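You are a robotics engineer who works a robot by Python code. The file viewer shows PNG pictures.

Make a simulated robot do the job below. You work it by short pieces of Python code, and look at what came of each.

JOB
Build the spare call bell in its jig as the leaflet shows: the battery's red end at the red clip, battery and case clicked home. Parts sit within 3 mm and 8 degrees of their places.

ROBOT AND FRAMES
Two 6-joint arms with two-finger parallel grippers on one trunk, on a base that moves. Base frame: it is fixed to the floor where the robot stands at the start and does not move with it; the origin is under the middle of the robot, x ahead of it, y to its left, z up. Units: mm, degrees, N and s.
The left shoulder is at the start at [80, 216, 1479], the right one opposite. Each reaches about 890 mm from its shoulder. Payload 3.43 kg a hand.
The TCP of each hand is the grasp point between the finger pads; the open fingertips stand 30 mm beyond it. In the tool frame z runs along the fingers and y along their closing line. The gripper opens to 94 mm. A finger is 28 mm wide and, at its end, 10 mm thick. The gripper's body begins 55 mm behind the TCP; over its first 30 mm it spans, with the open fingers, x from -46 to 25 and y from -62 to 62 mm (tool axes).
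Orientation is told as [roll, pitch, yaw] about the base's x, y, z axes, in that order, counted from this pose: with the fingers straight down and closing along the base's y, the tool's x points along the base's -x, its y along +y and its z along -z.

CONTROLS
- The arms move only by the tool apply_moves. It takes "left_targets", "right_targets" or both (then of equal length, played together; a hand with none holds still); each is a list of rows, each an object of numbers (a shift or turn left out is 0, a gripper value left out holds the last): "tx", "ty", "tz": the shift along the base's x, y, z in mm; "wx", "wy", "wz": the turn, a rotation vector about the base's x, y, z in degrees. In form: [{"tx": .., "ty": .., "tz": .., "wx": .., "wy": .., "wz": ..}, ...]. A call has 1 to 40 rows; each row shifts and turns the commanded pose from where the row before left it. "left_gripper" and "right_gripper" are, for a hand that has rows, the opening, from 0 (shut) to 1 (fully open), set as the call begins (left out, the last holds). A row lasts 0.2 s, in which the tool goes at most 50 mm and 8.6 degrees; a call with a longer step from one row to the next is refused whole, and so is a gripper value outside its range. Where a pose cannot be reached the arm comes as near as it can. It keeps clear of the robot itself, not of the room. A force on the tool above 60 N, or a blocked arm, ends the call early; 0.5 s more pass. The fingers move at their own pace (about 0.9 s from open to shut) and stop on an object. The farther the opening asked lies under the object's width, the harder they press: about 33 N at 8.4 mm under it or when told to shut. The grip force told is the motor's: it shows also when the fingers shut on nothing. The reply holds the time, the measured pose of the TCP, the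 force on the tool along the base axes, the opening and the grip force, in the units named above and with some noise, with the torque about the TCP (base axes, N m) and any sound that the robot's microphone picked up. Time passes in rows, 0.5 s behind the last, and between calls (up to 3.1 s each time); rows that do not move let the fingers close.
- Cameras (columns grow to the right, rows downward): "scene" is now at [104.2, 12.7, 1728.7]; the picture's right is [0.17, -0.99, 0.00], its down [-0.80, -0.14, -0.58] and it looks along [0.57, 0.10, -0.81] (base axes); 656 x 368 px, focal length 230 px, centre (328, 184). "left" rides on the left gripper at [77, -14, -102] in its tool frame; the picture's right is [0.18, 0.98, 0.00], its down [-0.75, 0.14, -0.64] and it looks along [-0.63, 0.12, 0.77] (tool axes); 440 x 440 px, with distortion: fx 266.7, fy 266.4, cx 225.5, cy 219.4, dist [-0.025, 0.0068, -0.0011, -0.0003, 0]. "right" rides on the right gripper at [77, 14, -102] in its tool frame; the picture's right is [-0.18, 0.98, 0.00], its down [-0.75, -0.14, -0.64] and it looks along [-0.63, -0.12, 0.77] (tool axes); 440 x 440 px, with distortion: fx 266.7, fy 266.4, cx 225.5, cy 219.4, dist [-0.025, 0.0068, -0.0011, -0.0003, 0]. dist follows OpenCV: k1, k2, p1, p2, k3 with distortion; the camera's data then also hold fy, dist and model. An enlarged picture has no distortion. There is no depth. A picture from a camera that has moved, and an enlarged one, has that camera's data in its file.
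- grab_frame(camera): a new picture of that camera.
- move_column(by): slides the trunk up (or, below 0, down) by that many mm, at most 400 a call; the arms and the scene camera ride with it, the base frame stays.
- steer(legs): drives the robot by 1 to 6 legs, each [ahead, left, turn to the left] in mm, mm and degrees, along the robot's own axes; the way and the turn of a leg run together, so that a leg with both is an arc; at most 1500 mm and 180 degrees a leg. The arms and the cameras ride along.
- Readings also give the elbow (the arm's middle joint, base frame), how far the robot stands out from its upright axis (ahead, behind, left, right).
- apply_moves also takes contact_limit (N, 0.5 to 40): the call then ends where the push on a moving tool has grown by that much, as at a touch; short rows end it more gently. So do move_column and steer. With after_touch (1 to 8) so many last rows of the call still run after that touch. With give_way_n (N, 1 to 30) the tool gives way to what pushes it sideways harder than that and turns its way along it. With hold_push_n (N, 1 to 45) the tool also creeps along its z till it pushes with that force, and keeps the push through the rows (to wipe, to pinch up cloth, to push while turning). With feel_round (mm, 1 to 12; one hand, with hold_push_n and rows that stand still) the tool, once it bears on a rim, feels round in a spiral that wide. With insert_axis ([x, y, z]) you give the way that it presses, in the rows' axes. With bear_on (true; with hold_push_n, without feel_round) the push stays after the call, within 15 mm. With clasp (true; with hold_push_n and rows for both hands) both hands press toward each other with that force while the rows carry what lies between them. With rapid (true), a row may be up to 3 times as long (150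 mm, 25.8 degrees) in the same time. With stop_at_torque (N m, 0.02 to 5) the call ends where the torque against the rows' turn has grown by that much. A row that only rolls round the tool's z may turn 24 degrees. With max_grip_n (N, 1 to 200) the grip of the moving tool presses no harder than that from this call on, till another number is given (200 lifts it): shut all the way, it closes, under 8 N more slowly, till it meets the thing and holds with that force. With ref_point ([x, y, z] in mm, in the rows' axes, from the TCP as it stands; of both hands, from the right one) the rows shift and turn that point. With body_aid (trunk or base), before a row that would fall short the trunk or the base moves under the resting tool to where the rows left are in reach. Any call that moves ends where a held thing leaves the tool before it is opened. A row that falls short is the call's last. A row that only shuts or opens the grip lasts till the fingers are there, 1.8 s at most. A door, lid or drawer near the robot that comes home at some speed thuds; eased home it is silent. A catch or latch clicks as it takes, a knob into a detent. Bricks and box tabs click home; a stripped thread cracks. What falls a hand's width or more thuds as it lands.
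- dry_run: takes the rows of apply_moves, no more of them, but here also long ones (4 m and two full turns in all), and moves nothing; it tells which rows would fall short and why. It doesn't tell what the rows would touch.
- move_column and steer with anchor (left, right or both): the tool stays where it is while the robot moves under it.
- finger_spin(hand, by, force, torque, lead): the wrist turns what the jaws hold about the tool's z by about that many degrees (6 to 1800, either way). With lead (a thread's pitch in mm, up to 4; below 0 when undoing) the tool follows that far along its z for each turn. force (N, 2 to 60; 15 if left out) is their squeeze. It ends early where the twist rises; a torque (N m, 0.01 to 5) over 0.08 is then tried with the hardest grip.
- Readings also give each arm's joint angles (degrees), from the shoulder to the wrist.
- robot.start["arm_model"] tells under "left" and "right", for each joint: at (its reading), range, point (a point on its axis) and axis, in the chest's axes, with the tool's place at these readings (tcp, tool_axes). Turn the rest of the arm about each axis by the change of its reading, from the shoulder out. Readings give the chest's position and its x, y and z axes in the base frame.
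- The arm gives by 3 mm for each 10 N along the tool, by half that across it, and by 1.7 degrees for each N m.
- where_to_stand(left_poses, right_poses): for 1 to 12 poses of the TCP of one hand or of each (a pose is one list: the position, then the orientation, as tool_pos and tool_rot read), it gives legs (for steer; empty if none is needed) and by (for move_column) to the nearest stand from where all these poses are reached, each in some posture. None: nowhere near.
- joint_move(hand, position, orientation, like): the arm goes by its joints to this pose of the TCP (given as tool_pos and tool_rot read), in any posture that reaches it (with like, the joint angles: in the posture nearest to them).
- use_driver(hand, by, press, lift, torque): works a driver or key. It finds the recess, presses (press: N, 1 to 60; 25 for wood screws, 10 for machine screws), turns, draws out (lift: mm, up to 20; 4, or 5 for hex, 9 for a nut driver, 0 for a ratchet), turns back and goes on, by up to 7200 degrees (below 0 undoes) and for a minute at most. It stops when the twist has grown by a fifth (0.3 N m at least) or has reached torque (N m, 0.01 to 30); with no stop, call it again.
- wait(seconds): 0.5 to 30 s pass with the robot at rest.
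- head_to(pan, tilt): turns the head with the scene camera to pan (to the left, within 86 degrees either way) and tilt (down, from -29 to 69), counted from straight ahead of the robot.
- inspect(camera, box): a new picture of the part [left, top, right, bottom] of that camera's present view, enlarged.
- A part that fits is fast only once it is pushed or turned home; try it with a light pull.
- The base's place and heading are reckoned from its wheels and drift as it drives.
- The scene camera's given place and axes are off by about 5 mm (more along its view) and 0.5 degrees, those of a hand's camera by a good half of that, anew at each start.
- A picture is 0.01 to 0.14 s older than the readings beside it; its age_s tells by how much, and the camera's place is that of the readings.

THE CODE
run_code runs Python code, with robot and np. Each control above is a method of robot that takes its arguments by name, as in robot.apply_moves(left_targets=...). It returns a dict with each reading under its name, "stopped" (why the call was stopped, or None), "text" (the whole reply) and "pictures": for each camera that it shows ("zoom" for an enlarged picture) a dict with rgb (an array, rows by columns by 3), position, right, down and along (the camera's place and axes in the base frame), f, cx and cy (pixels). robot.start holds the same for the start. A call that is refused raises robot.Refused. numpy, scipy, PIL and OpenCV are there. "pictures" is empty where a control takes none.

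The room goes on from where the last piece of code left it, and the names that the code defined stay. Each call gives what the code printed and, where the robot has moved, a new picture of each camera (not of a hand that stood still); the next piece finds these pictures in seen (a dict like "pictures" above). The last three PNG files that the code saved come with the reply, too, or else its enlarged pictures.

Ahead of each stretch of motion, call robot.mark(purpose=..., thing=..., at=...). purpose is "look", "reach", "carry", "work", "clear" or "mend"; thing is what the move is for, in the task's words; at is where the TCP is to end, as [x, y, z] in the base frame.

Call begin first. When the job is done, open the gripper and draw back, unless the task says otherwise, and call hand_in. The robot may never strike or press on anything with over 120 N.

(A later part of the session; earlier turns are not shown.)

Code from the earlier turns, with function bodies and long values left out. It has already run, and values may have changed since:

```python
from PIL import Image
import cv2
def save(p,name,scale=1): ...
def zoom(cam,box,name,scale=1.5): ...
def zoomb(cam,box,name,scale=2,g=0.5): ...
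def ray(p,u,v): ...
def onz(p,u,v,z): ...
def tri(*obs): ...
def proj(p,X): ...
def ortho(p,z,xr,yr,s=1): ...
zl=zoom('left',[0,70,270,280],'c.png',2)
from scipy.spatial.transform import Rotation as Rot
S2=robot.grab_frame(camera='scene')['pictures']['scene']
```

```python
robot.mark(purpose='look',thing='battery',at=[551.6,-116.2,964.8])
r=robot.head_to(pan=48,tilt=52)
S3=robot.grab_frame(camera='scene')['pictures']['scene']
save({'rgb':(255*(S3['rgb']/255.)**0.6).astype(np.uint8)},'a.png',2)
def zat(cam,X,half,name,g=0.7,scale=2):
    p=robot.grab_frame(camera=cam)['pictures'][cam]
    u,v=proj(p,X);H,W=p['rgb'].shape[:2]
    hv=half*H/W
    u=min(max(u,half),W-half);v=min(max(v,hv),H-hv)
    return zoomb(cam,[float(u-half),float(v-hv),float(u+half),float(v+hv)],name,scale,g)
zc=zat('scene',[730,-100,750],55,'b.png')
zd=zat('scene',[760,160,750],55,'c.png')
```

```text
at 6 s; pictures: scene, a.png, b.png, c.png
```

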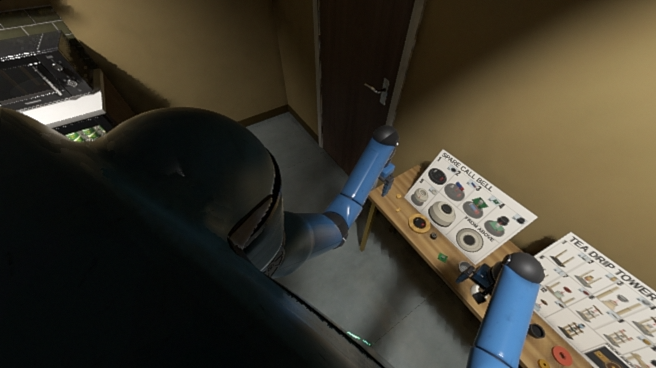

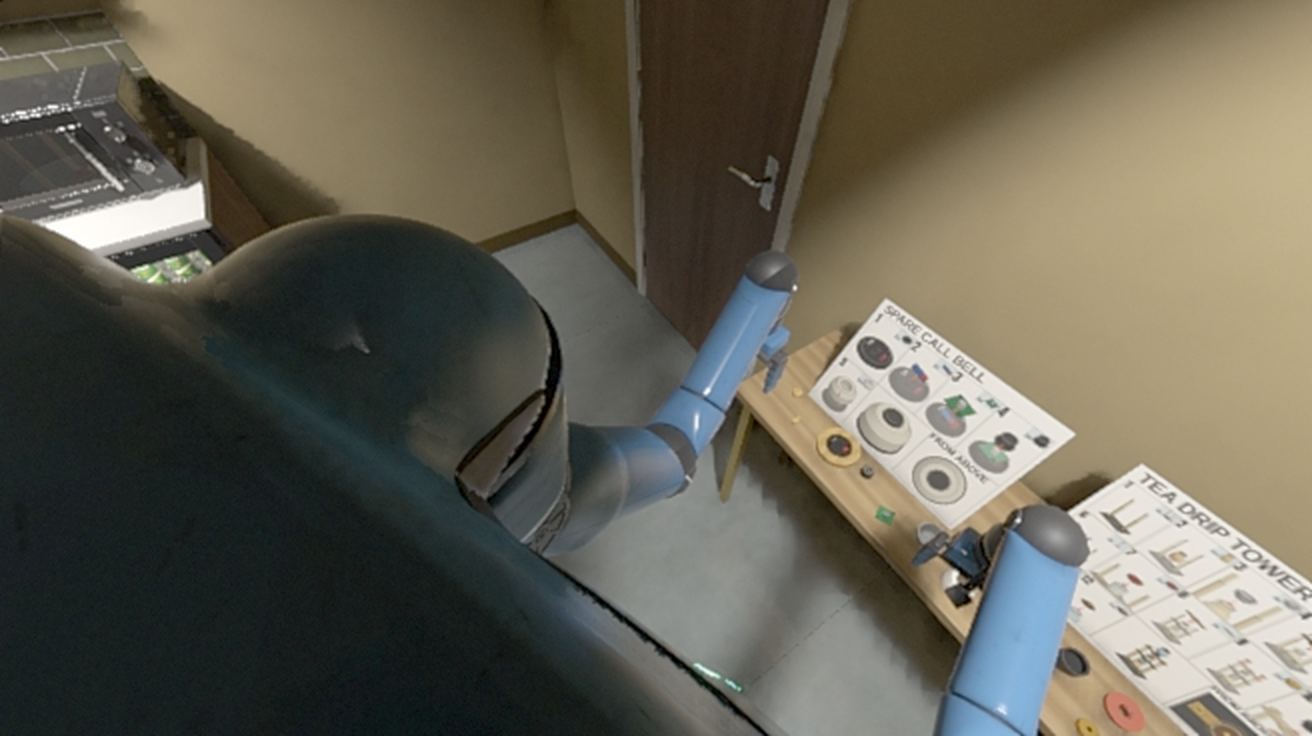

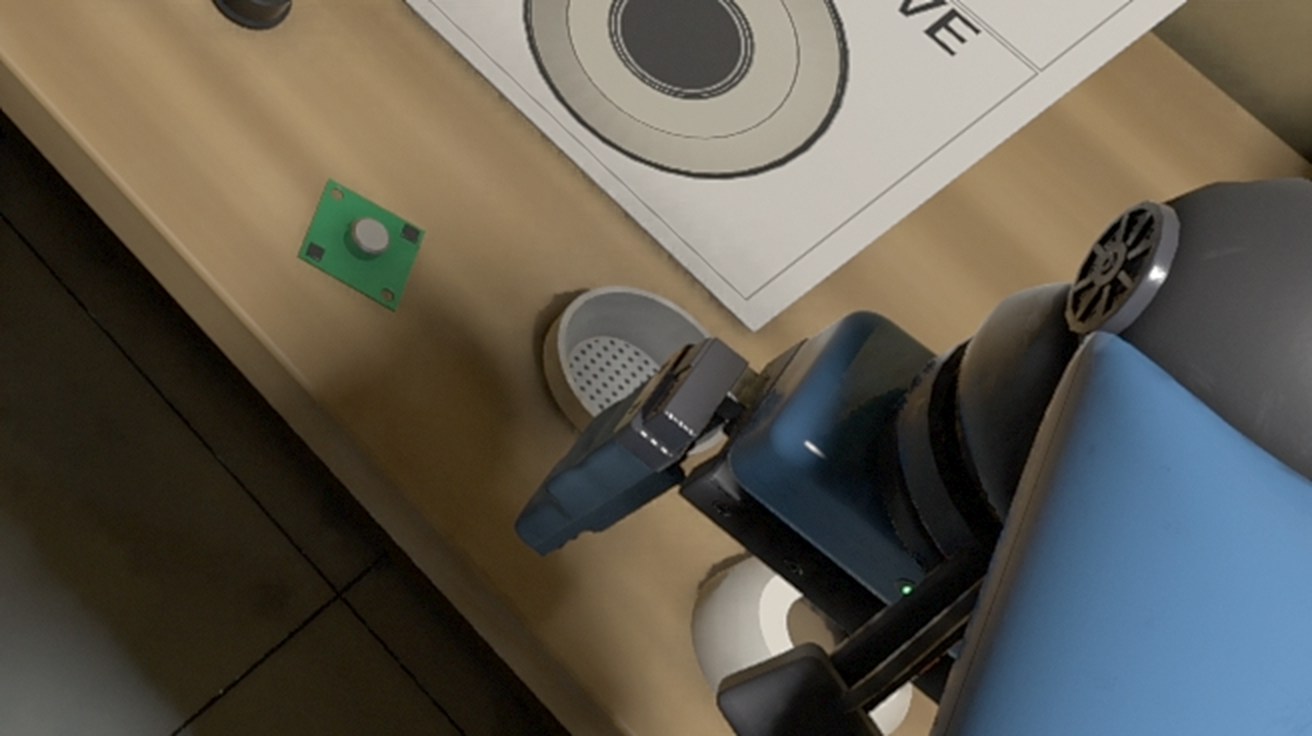

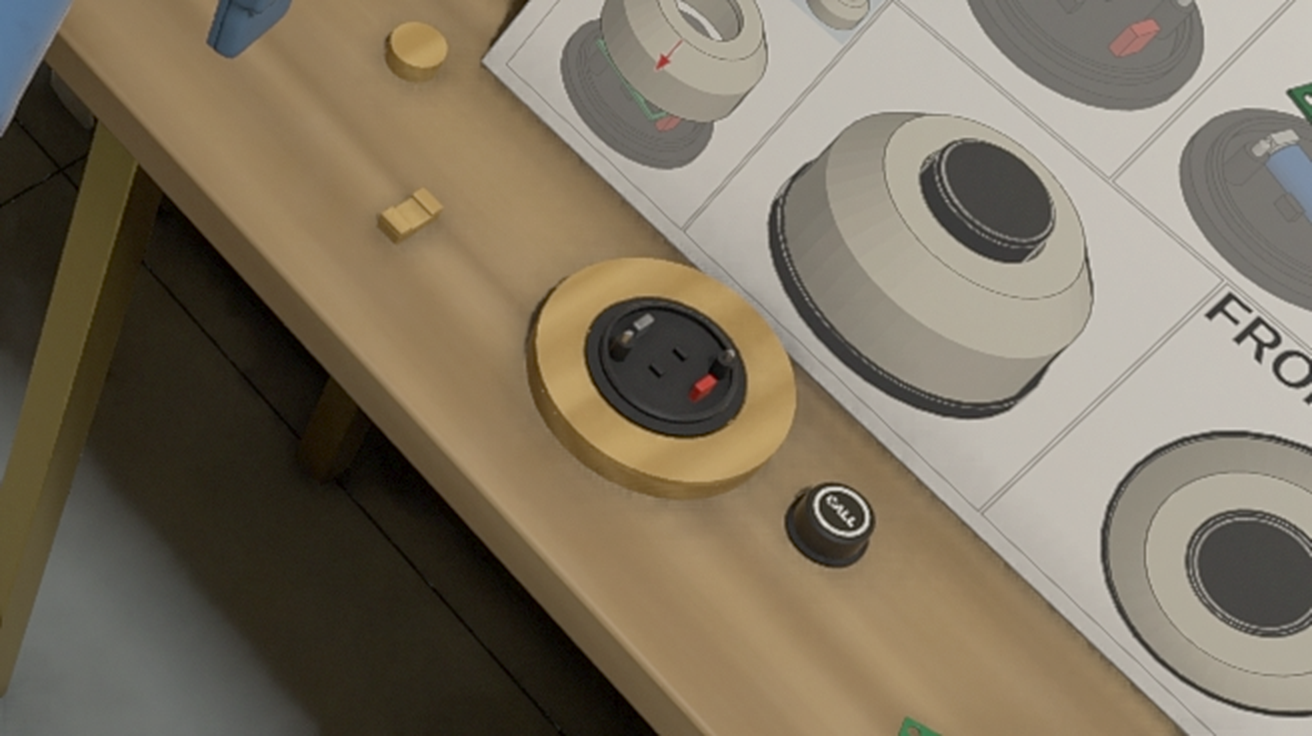

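```python
robot.mark(purpose='reach',thing='call bell parts on the table',at=[783,262,1068])
r=robot.head_to(pan=10,tilt=58)
r=robot.steer(legs=[[170,20,-8.5]])
print(r['text'])
```

```text
t: 9.6
left_tool_pos: [785.2, 254.4, 1069.0]
left_tool_rot: [0.0, 0.0, -9.1]
left_ft_force: [0.4, -0.2, 0.2]
left_moment: [0.0, 0.03, 0.02]
left_gripper_width: 93.7
left_grasp_force: 0.1
left_joint angles: [14.4, 27.4, 0.0, 87.3, 0.0, -114.7, -14.4]
left_elbow: [484.8, 228.0, 1173.6]
right_tool_pos: [698.5, -193.8, 965.8]
right_tool_rot: [0.0, 0.0, -9.0]
right_ft_force: [-0.5, -0.3, 0.0]
right_moment: [-0.02, 0.0, 0.02]
right_gripper_width: 93.9
right_grasp_force: 0.0
right_joint angles: [-11.9, 20.6, 0.0, 79.2, 0.0, -99.8, 11.9]
right_elbow: [381.2, -209.6, 1152.9]
trunk travel left (down, up): [-811.0, 29.0]
robot x, y, heading: [171.8, 8.5, -9.0]
stands out: [615.0, 371.0, 403.0, 322.0]
chest position: [172.5, 8.0, 1479.1]
chest axes: [[0.9878, -0.156, 0.0011], [0.156, 0.9878, -0.0002], [-0.0011, 0.0004, 1.0]]
head pan, tilt: [9.9, 58.0]
at 10 s; pictures: scene, right, left
```

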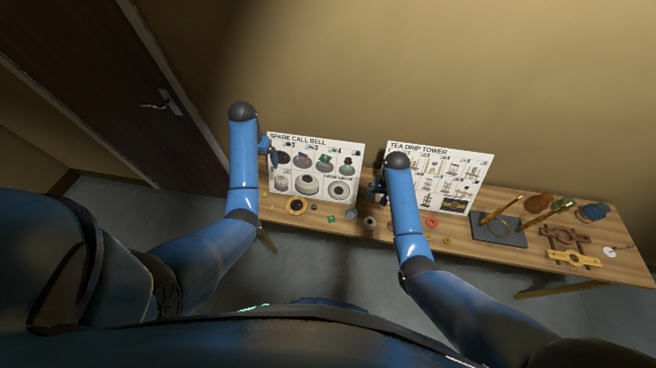

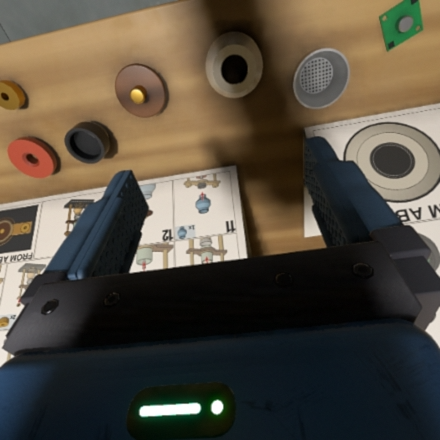

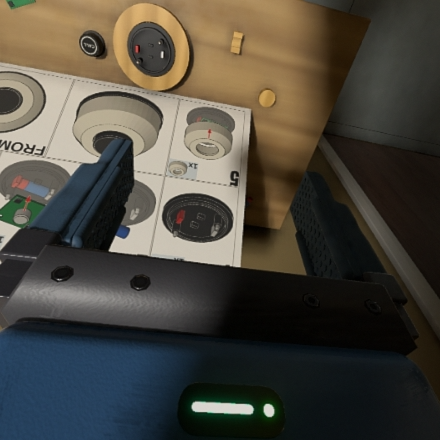

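```python
V1=dict(seen)
zcase=zoomb('right',[197,28,271,102],'a.png',2,0.45)
z=zoomb('right',[200,120,350,270],'b.png',2,0.5)
zjig=zoomb('left',[105,0,198,93],'c.png',2,0.6)
```

```text
at 10 s; pictures: a.png, b.png, c.png
```

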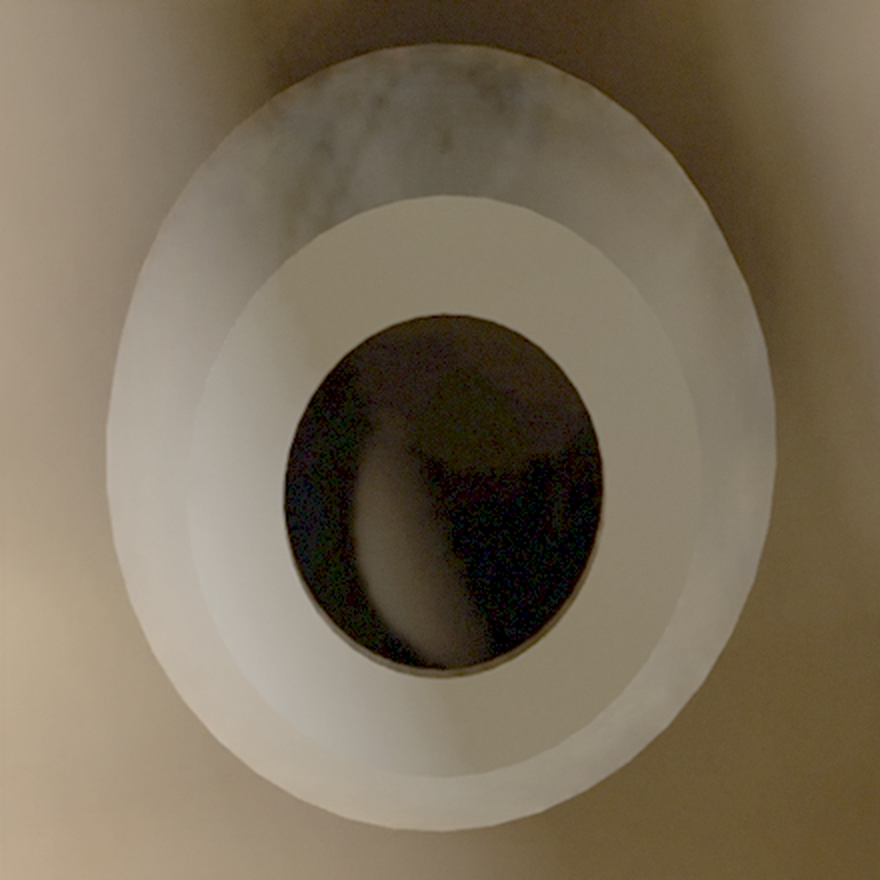

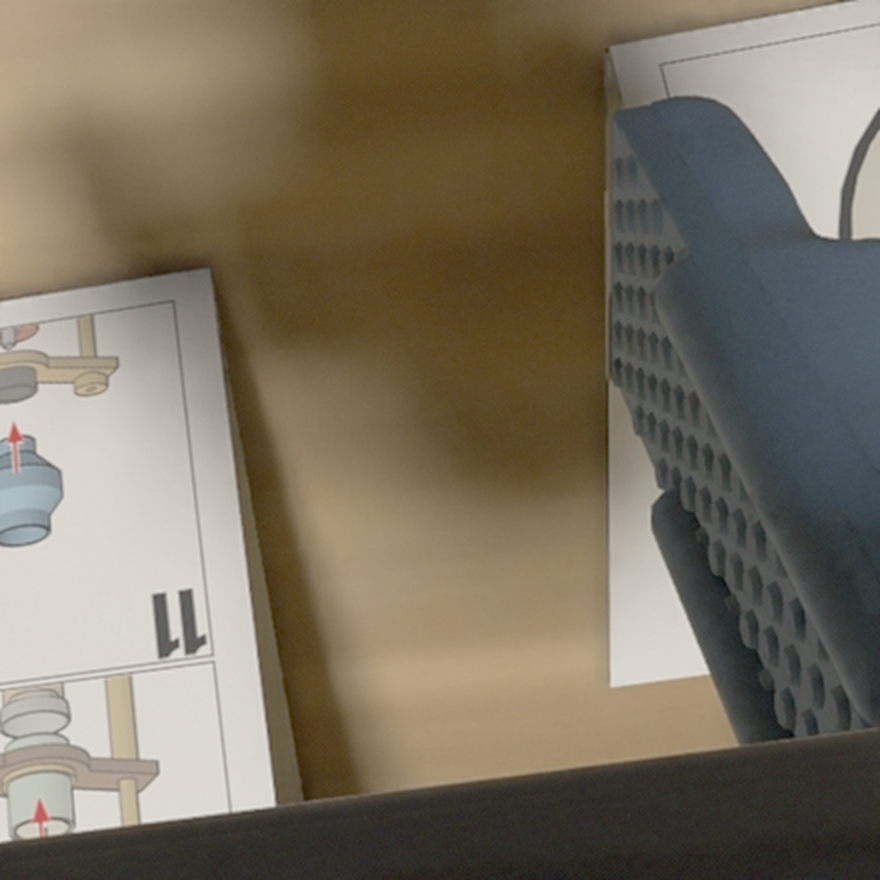

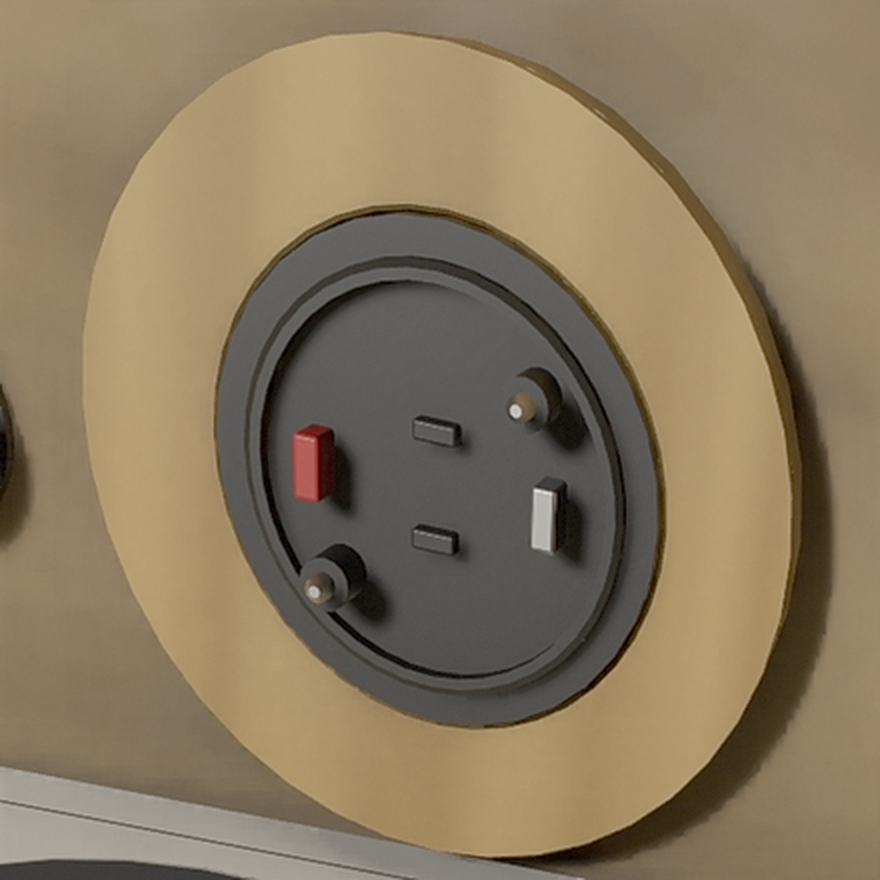

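```python
def zavg(cam,box,n=8):
    acc=0
    for i in range(n):
        z=robot.inspect(camera=cam,box=box)['pictures']['zoom']; acc=acc+z['rgb'].astype(float)
    z=dict(z); z['f32']=acc/n; z['rgb']=np.round(acc/n).astype(np.uint8); return z
z=zavg('right',[214,48,254,88],12)
a=cv2.GaussianBlur(z['f32'],(0,0),2)
save({'rgb':(255*np.clip(a/50,0,1)**0.7).astype(np.uint8)},'a.png',1.5)
zs2=zoomb('scene',[320,190,400,240],'b.png',2,0.6)
z=zoomb('scene',[450,175,656,295],'c.png',2,0.7)
```

```text
at 10 s; pictures: a.png, b.png, c.png
```

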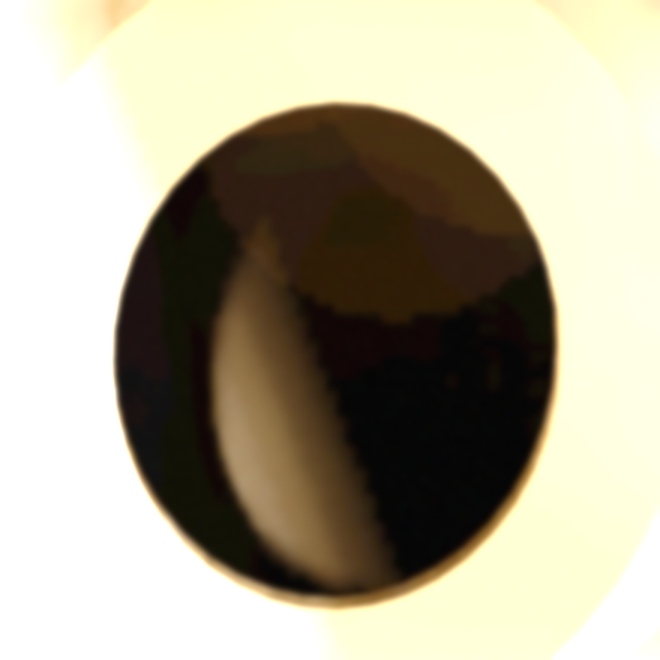

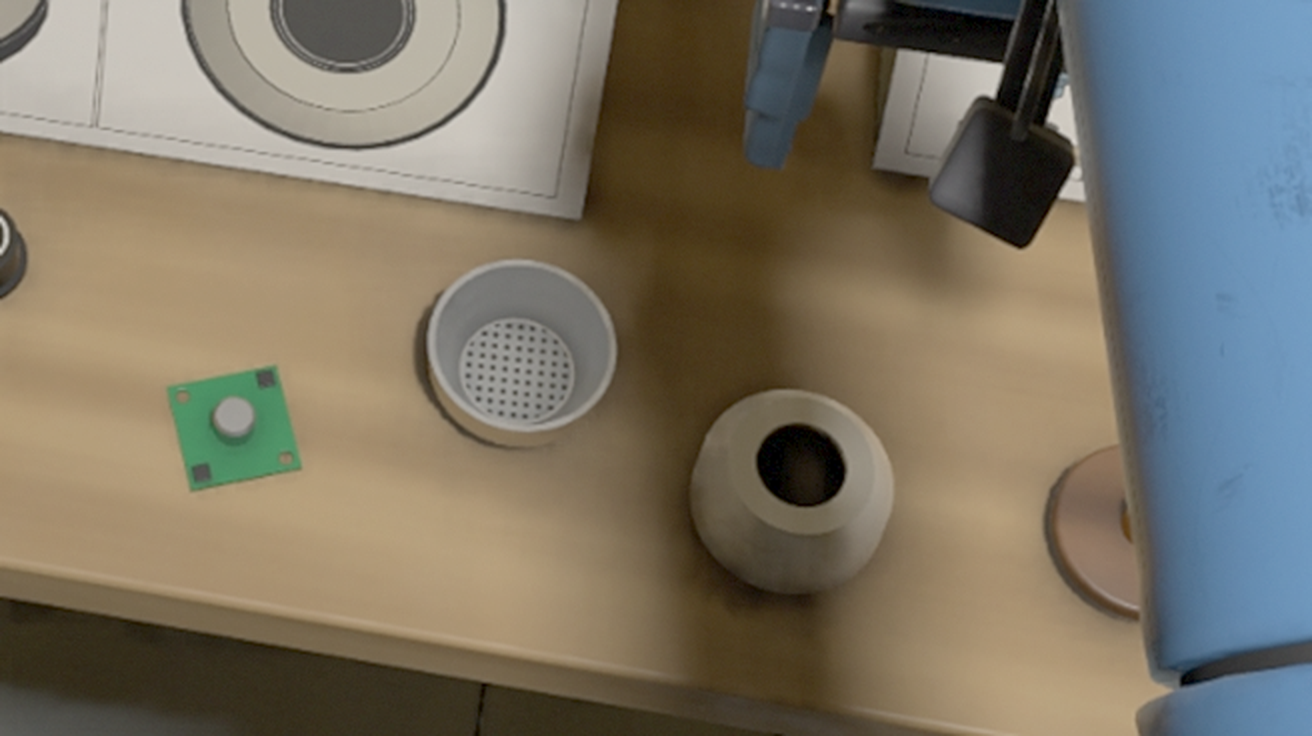

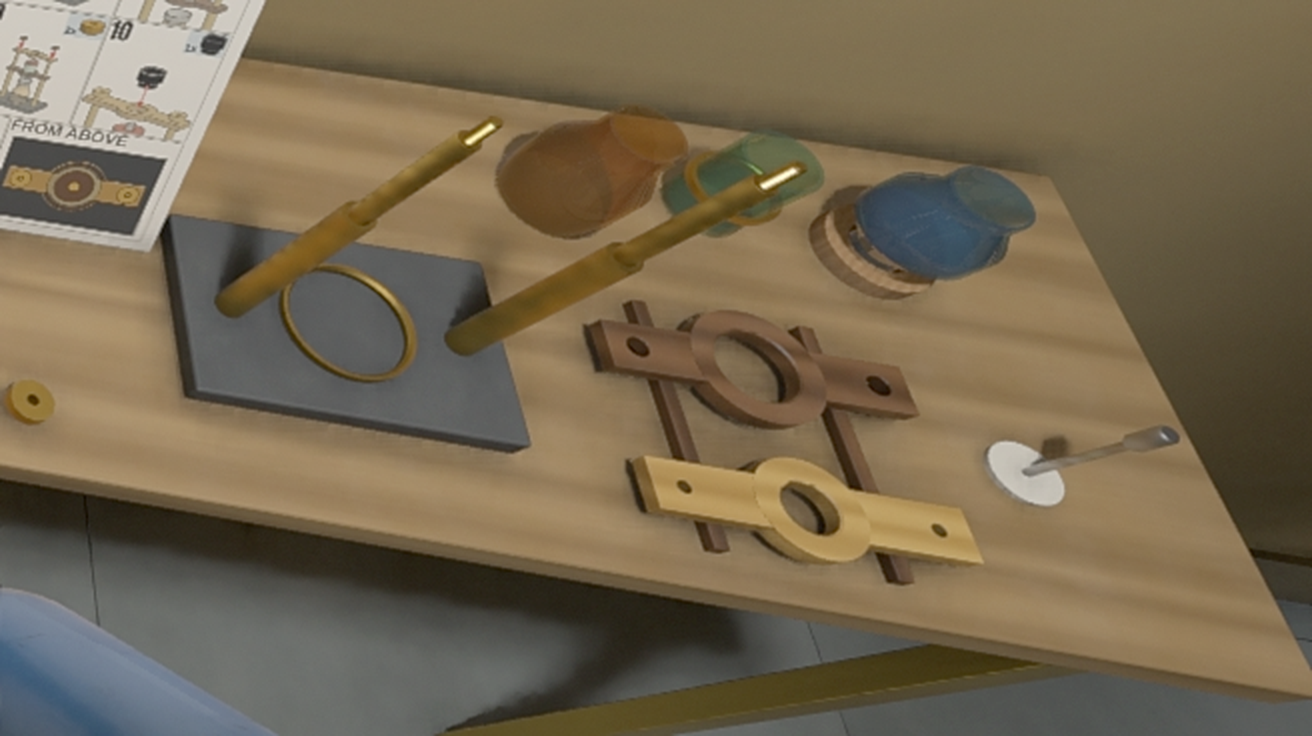

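```python
zbd=zoomb('right',[368,0,438,70],'a.png',2,0.7)
zcr=zoomb('left',[210,20,300,110],'b.png',2,0.7)
z=zoomb('left',[220,100,400,280],'c.png',2,0.45)
```

```text
at 10 s; pictures: a.png, b.png, c.png
```

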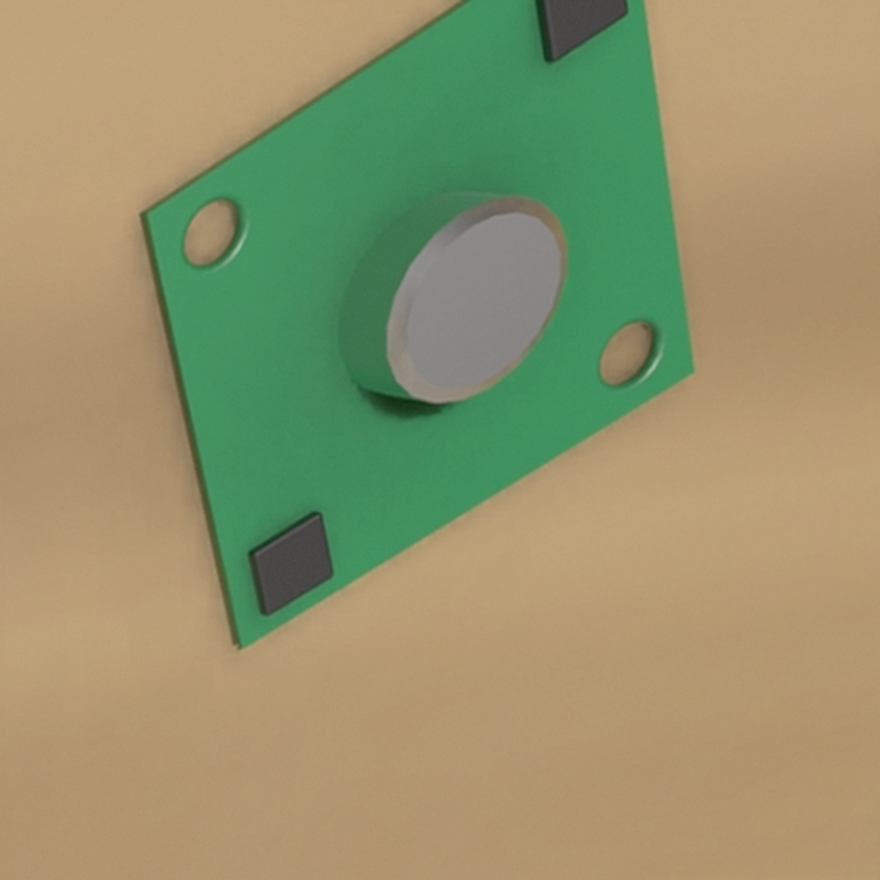

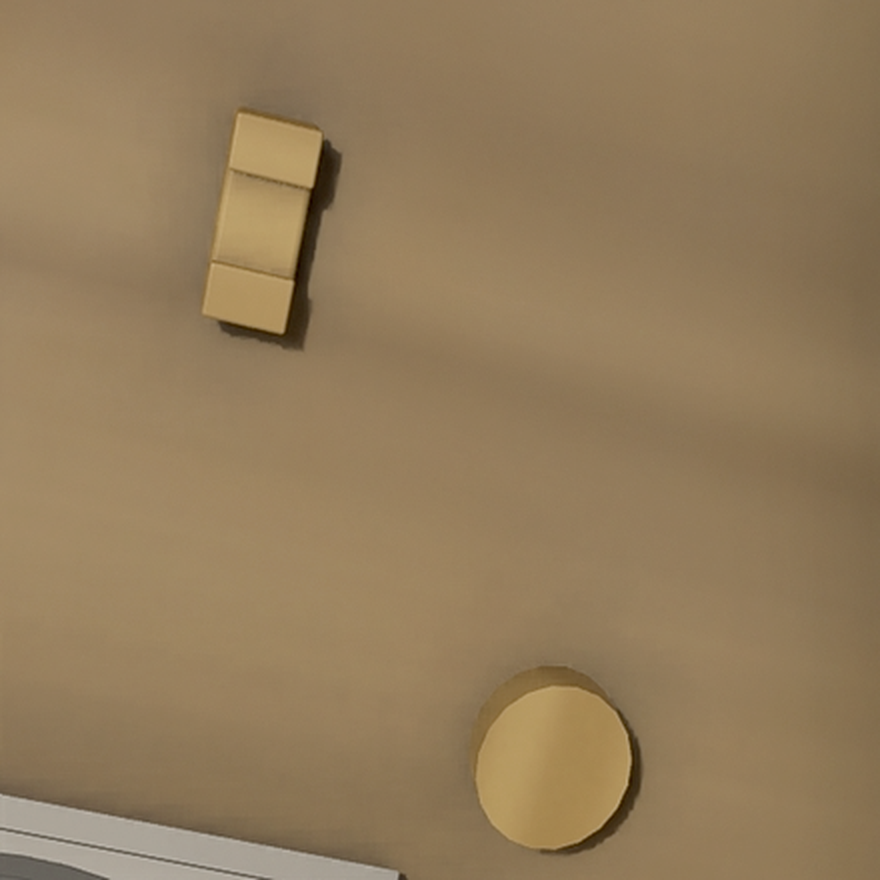

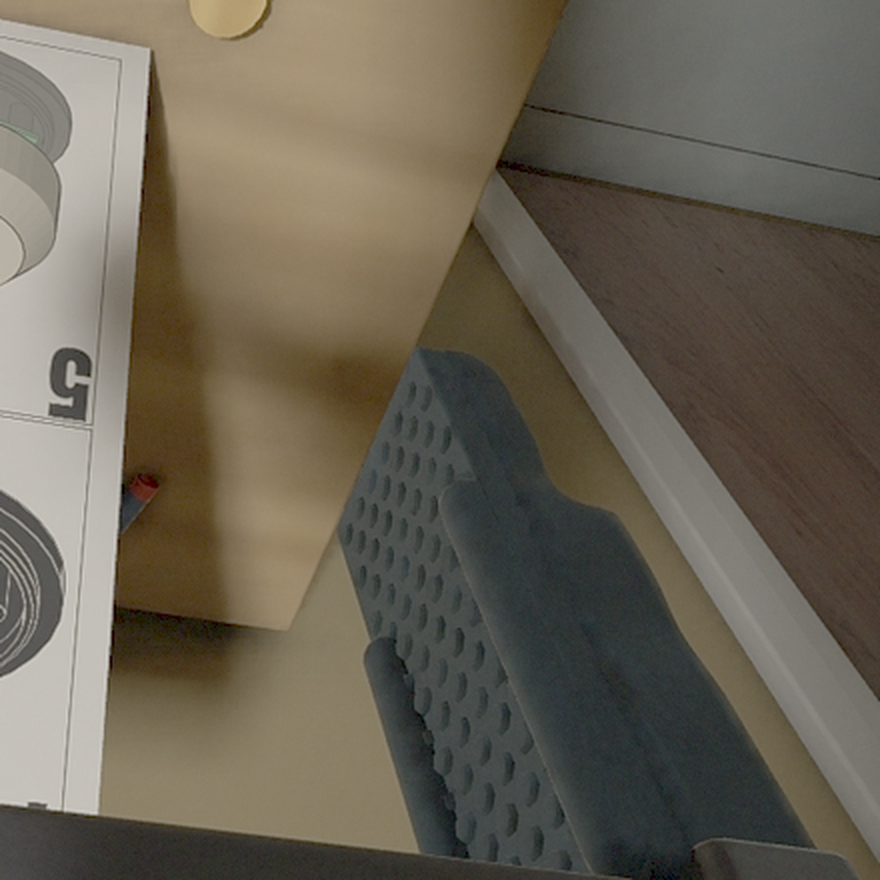

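```python
zw=z
zbat=zavg('left',[228,184,268,224],6)
save({'rgb':(255*np.clip(zbat['f32']/120,0,1)**0.55).astype(np.uint8)},'a.png',2)
# triangulate with both left-camera views
print('leaflet BL',tri((zl,595/2,558/2),(zw,151/2,48/2)))
print('disc',tri((zl,630/2,545/2),(zcr,553/2,767/2)))
for zt in (740,750):
    print(zt,'corner',onz(zw,289/2,629/2,zt),'back edge',onz(zw,115/2,608/2,zt),'bat',onz(zw,143/2,486/2,zt+5),onz(zw,122/2,515/2,zt+5),'BL',onz(zw,151/2,48/2,zt),'left edge',onz(zw,567/2,0,zt))
print('door bottom',onz(zw,500/2,165/2,0),onz(zw,878/2,236/2,0))
zs3=zoomb('scene',[235,115,335,225],'b.png',2,0.6)
```

```text
leaflet BL (array([845.49, 296.45, 732.4 ]), [0.9, 0.9])
disc (array([826.95, 318.39, 737.55]), [0.26, 0.26])
740 corner [1093.88  380.01  740.  ] back edge [1083.71  300.72  740.  ] bat [1013.28  306.73  745.  ] [1028.25  299.32  745.  ] BL [842.79 294.83 740.  ] left edge [824.26 425.11 740.  ]
750 corner [1084.94  377.03  750.  ] back edge [1075.    299.58  750.  ] bat [1006.13  305.43  755.  ] [1020.74  298.2   755.  ] BL [839.67 293.82 750.  ] left edge [821.58 421.08 750.  ]
door bottom [1169.44  704.4    -0.  ] [1228.68 1088.47    0.  ]
at 10 s; pictures: a.png, b.png
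```

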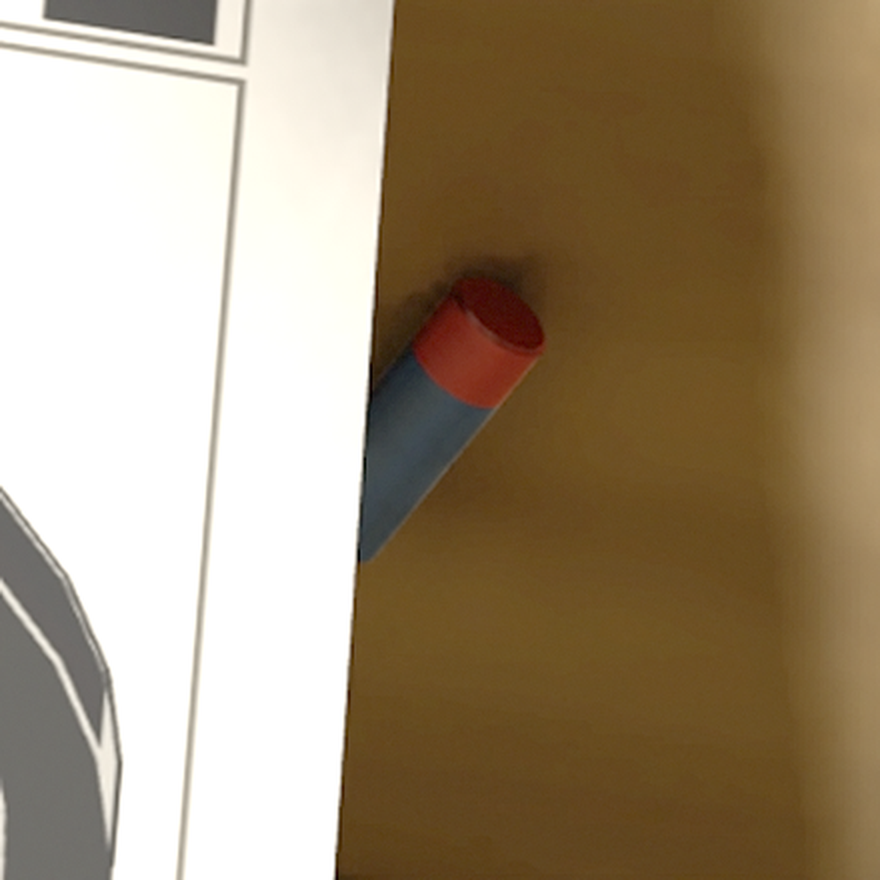

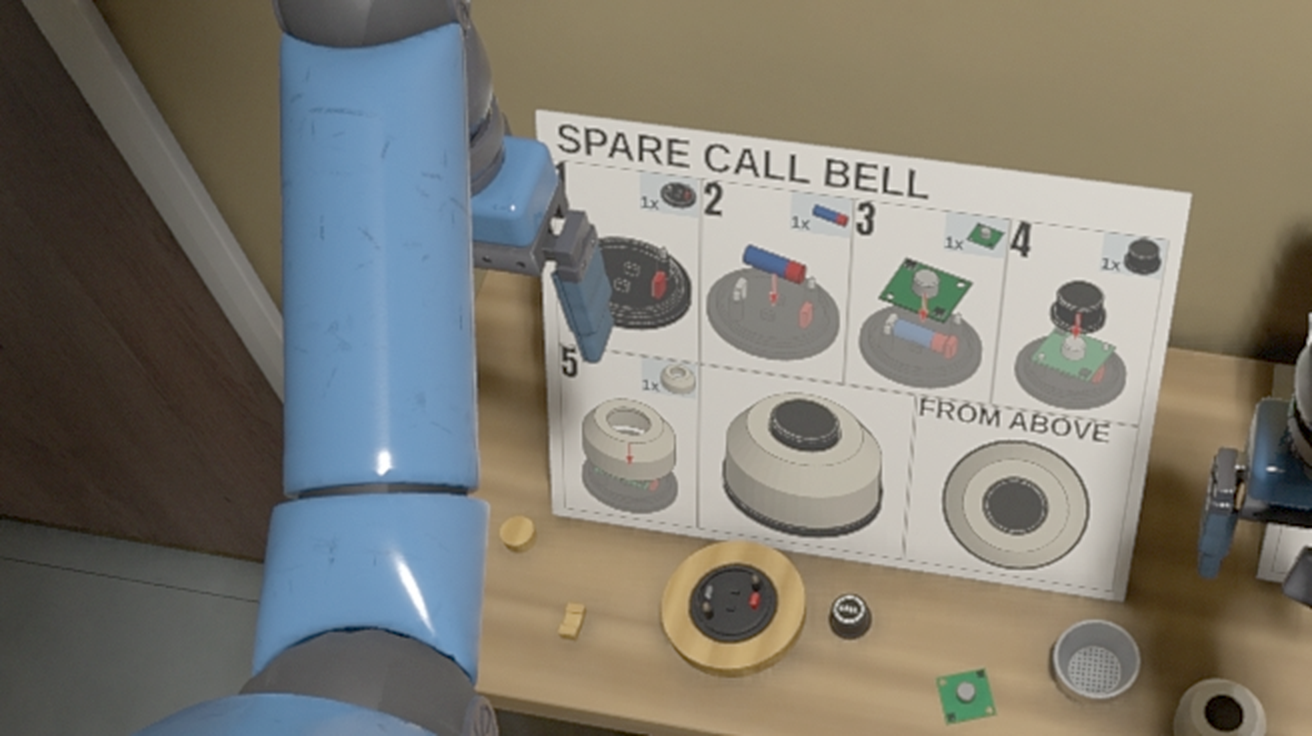

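```python
zl2=zoomb('left',[0,0,110,110],'a.png',2,0.7)
zf=zoomb('left',[30,125,170,265],'b.png',2,0.45)
st=robot.grab_frame(camera='left')
print(st.keys())
def Rtool(rot):
    return Rot.from_euler('xyz',rot,degrees=True).as_matrix()@np.diag([-1,1,-1.])
LP=np.array(r['left_tool_pos']) if 'left_tool_pos' in r else None
print(LP)
LP=np.array([785.2,254.4,1069.0]);LR=Rtool([0,0,-9.1])
# finger inner face (tool y=-46.85) unrolled
s=10
xs=np.arange(-25,25,1/s);zs_=np.arange(-30,40,1/s)
Z,X=np.meshgrid(zs_,xs,indexing='ij')
pts=np.stack([X,np.full_like(X,-46.85),Z],-1)@LR.T+LP
uv=proj(zf,pts).astype(np.float32)
im=cv2.remap((255*(zf['rgb']/255.)**0.45).astype(np.uint8),uv[...,0],uv[...,1],cv2.INTER_CUBIC)
for k in range(-20,25,5): cv2.line(im,((k+25)*s,0),((k+25)*s,im.shape[0]),(255,255,0) if k==0 else (90,90,0),1)
for k in range(-30,40,5): cv2.line(im,(0,(k+30)*s),(im.shape[1],(k+30)*s),(255,255,0) if k in(0,30) else (90,90,0),1)
Image.fromarray(im).save('c.png')
```

```text
dict_keys(['stopped', 'text', 'taken', 'pictures'])
[ 785.2  254.4 1069. ]
at 10 s; pictures: a.png, b.png, c.png
```

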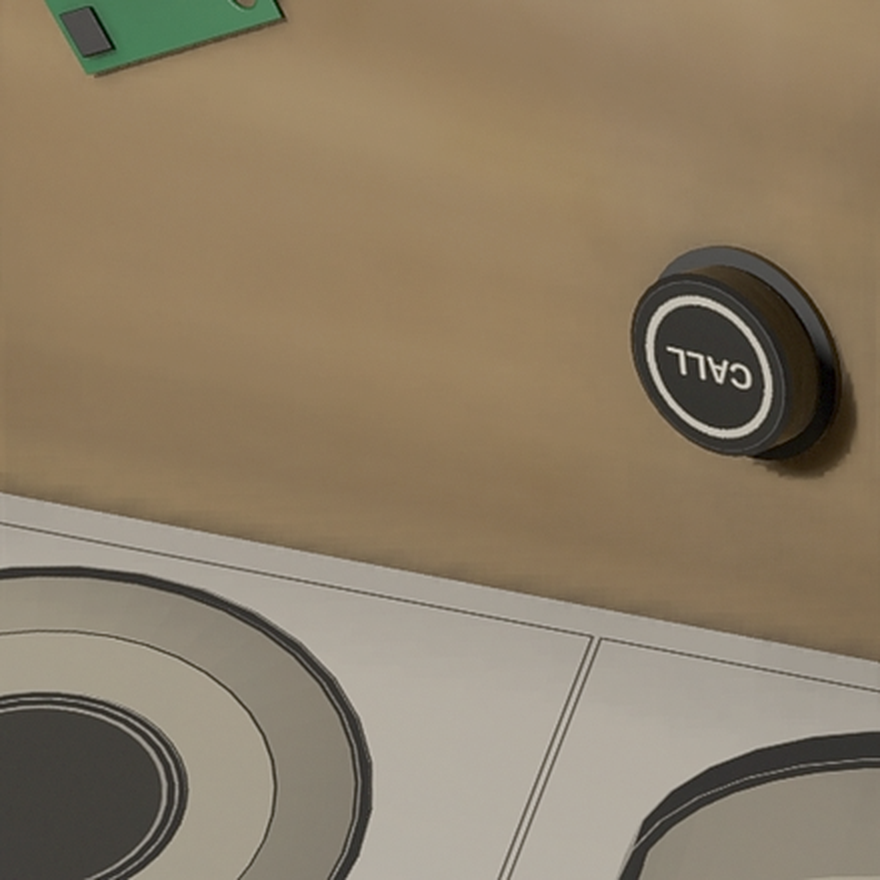

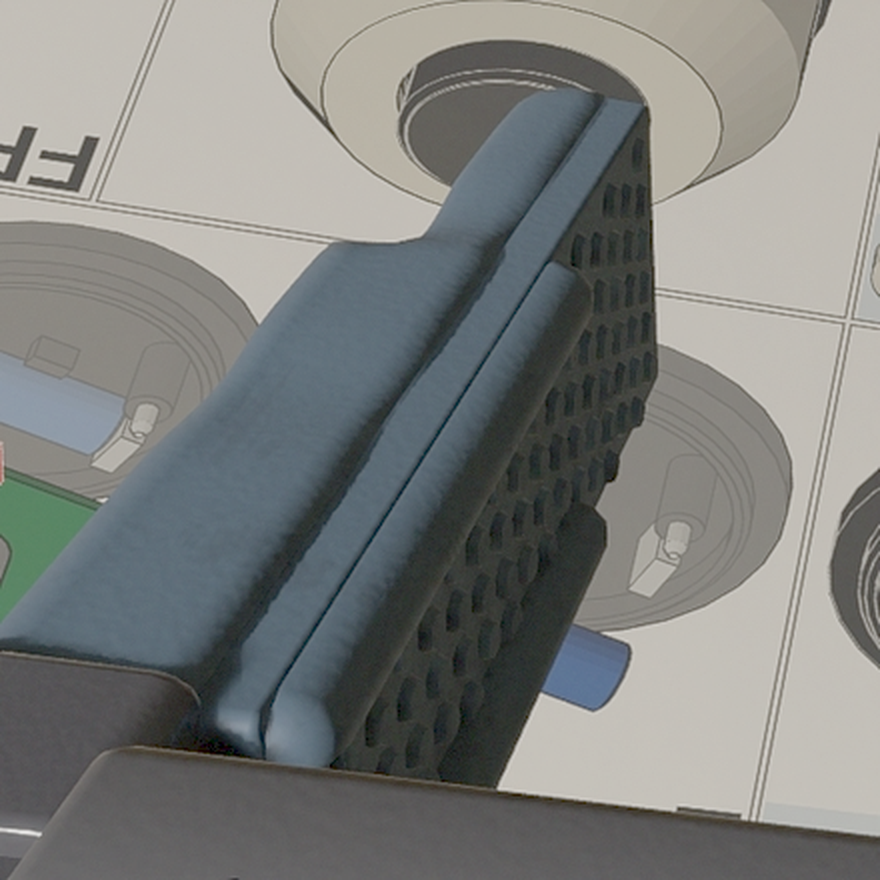

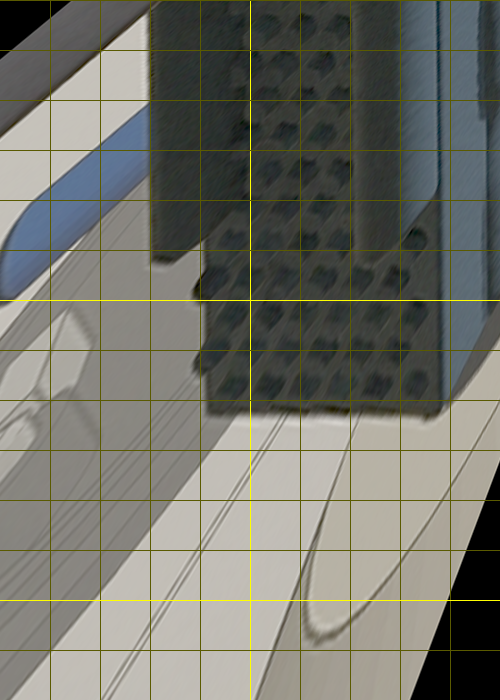

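```python
print('board c1',tri((zl2,91/2,72/2),(zbd,240/2,647/2)), tri((zl2,91/2,72/2),(zbd,240/2,647/2),(zs2,276/2,365/2)))
print('board c2',tri((zl2,283/2,18/2),(zbd,694/2,372/2)))
zt=731
for n,uv,h in [('pin near',(515,411),38),('pin far',(314,592),38),('red top',(306,465),31),('grey top',(543,519),31),('rib n',(435,433),23),('rib f',(433,542),23),('post n base',(540,393),20)]:
    print(n,onz(zjig,uv[0]/2,uv[1]/2,zt+h))
o=ortho(zjig,zt+19,(700,830),(95,225),6)
Image.fromarray((255*(o/255.)**0.6).astype(np.uint8)).save('a.png')
zsj=zavg('scene',[278,193,318,217],6); save({'rgb':(255*(zsj['rgb']/255.)**0.55).astype(np.uint8)},'b.png',2)
z=zoomb('left',[155,178,240,263],'c.png',2,0.7)
```

```text
board c1 (array([722.79, -21.54, 742.39]), [2.94, 2.94]) (array([721.93, -19.98, 741.18]), [4.64, 1.72, 3.52])
board c2 (array([714.88,  12.49, 742.52]), [3.13, 3.13])
pin near [755.3  167.75 769.  ]
pin far [777.86 136.17 769.  ]
red top [763.38 135.93 762.  ]
grey top [768.97 168.59 762.  ]
rib n [760.02 152.84 754.  ]
rib f [773.52 150.49 754.  ]
post n base [755.14 167.86 751.  ]
at 10 s; pictures: a.png, b.png, c.png
```

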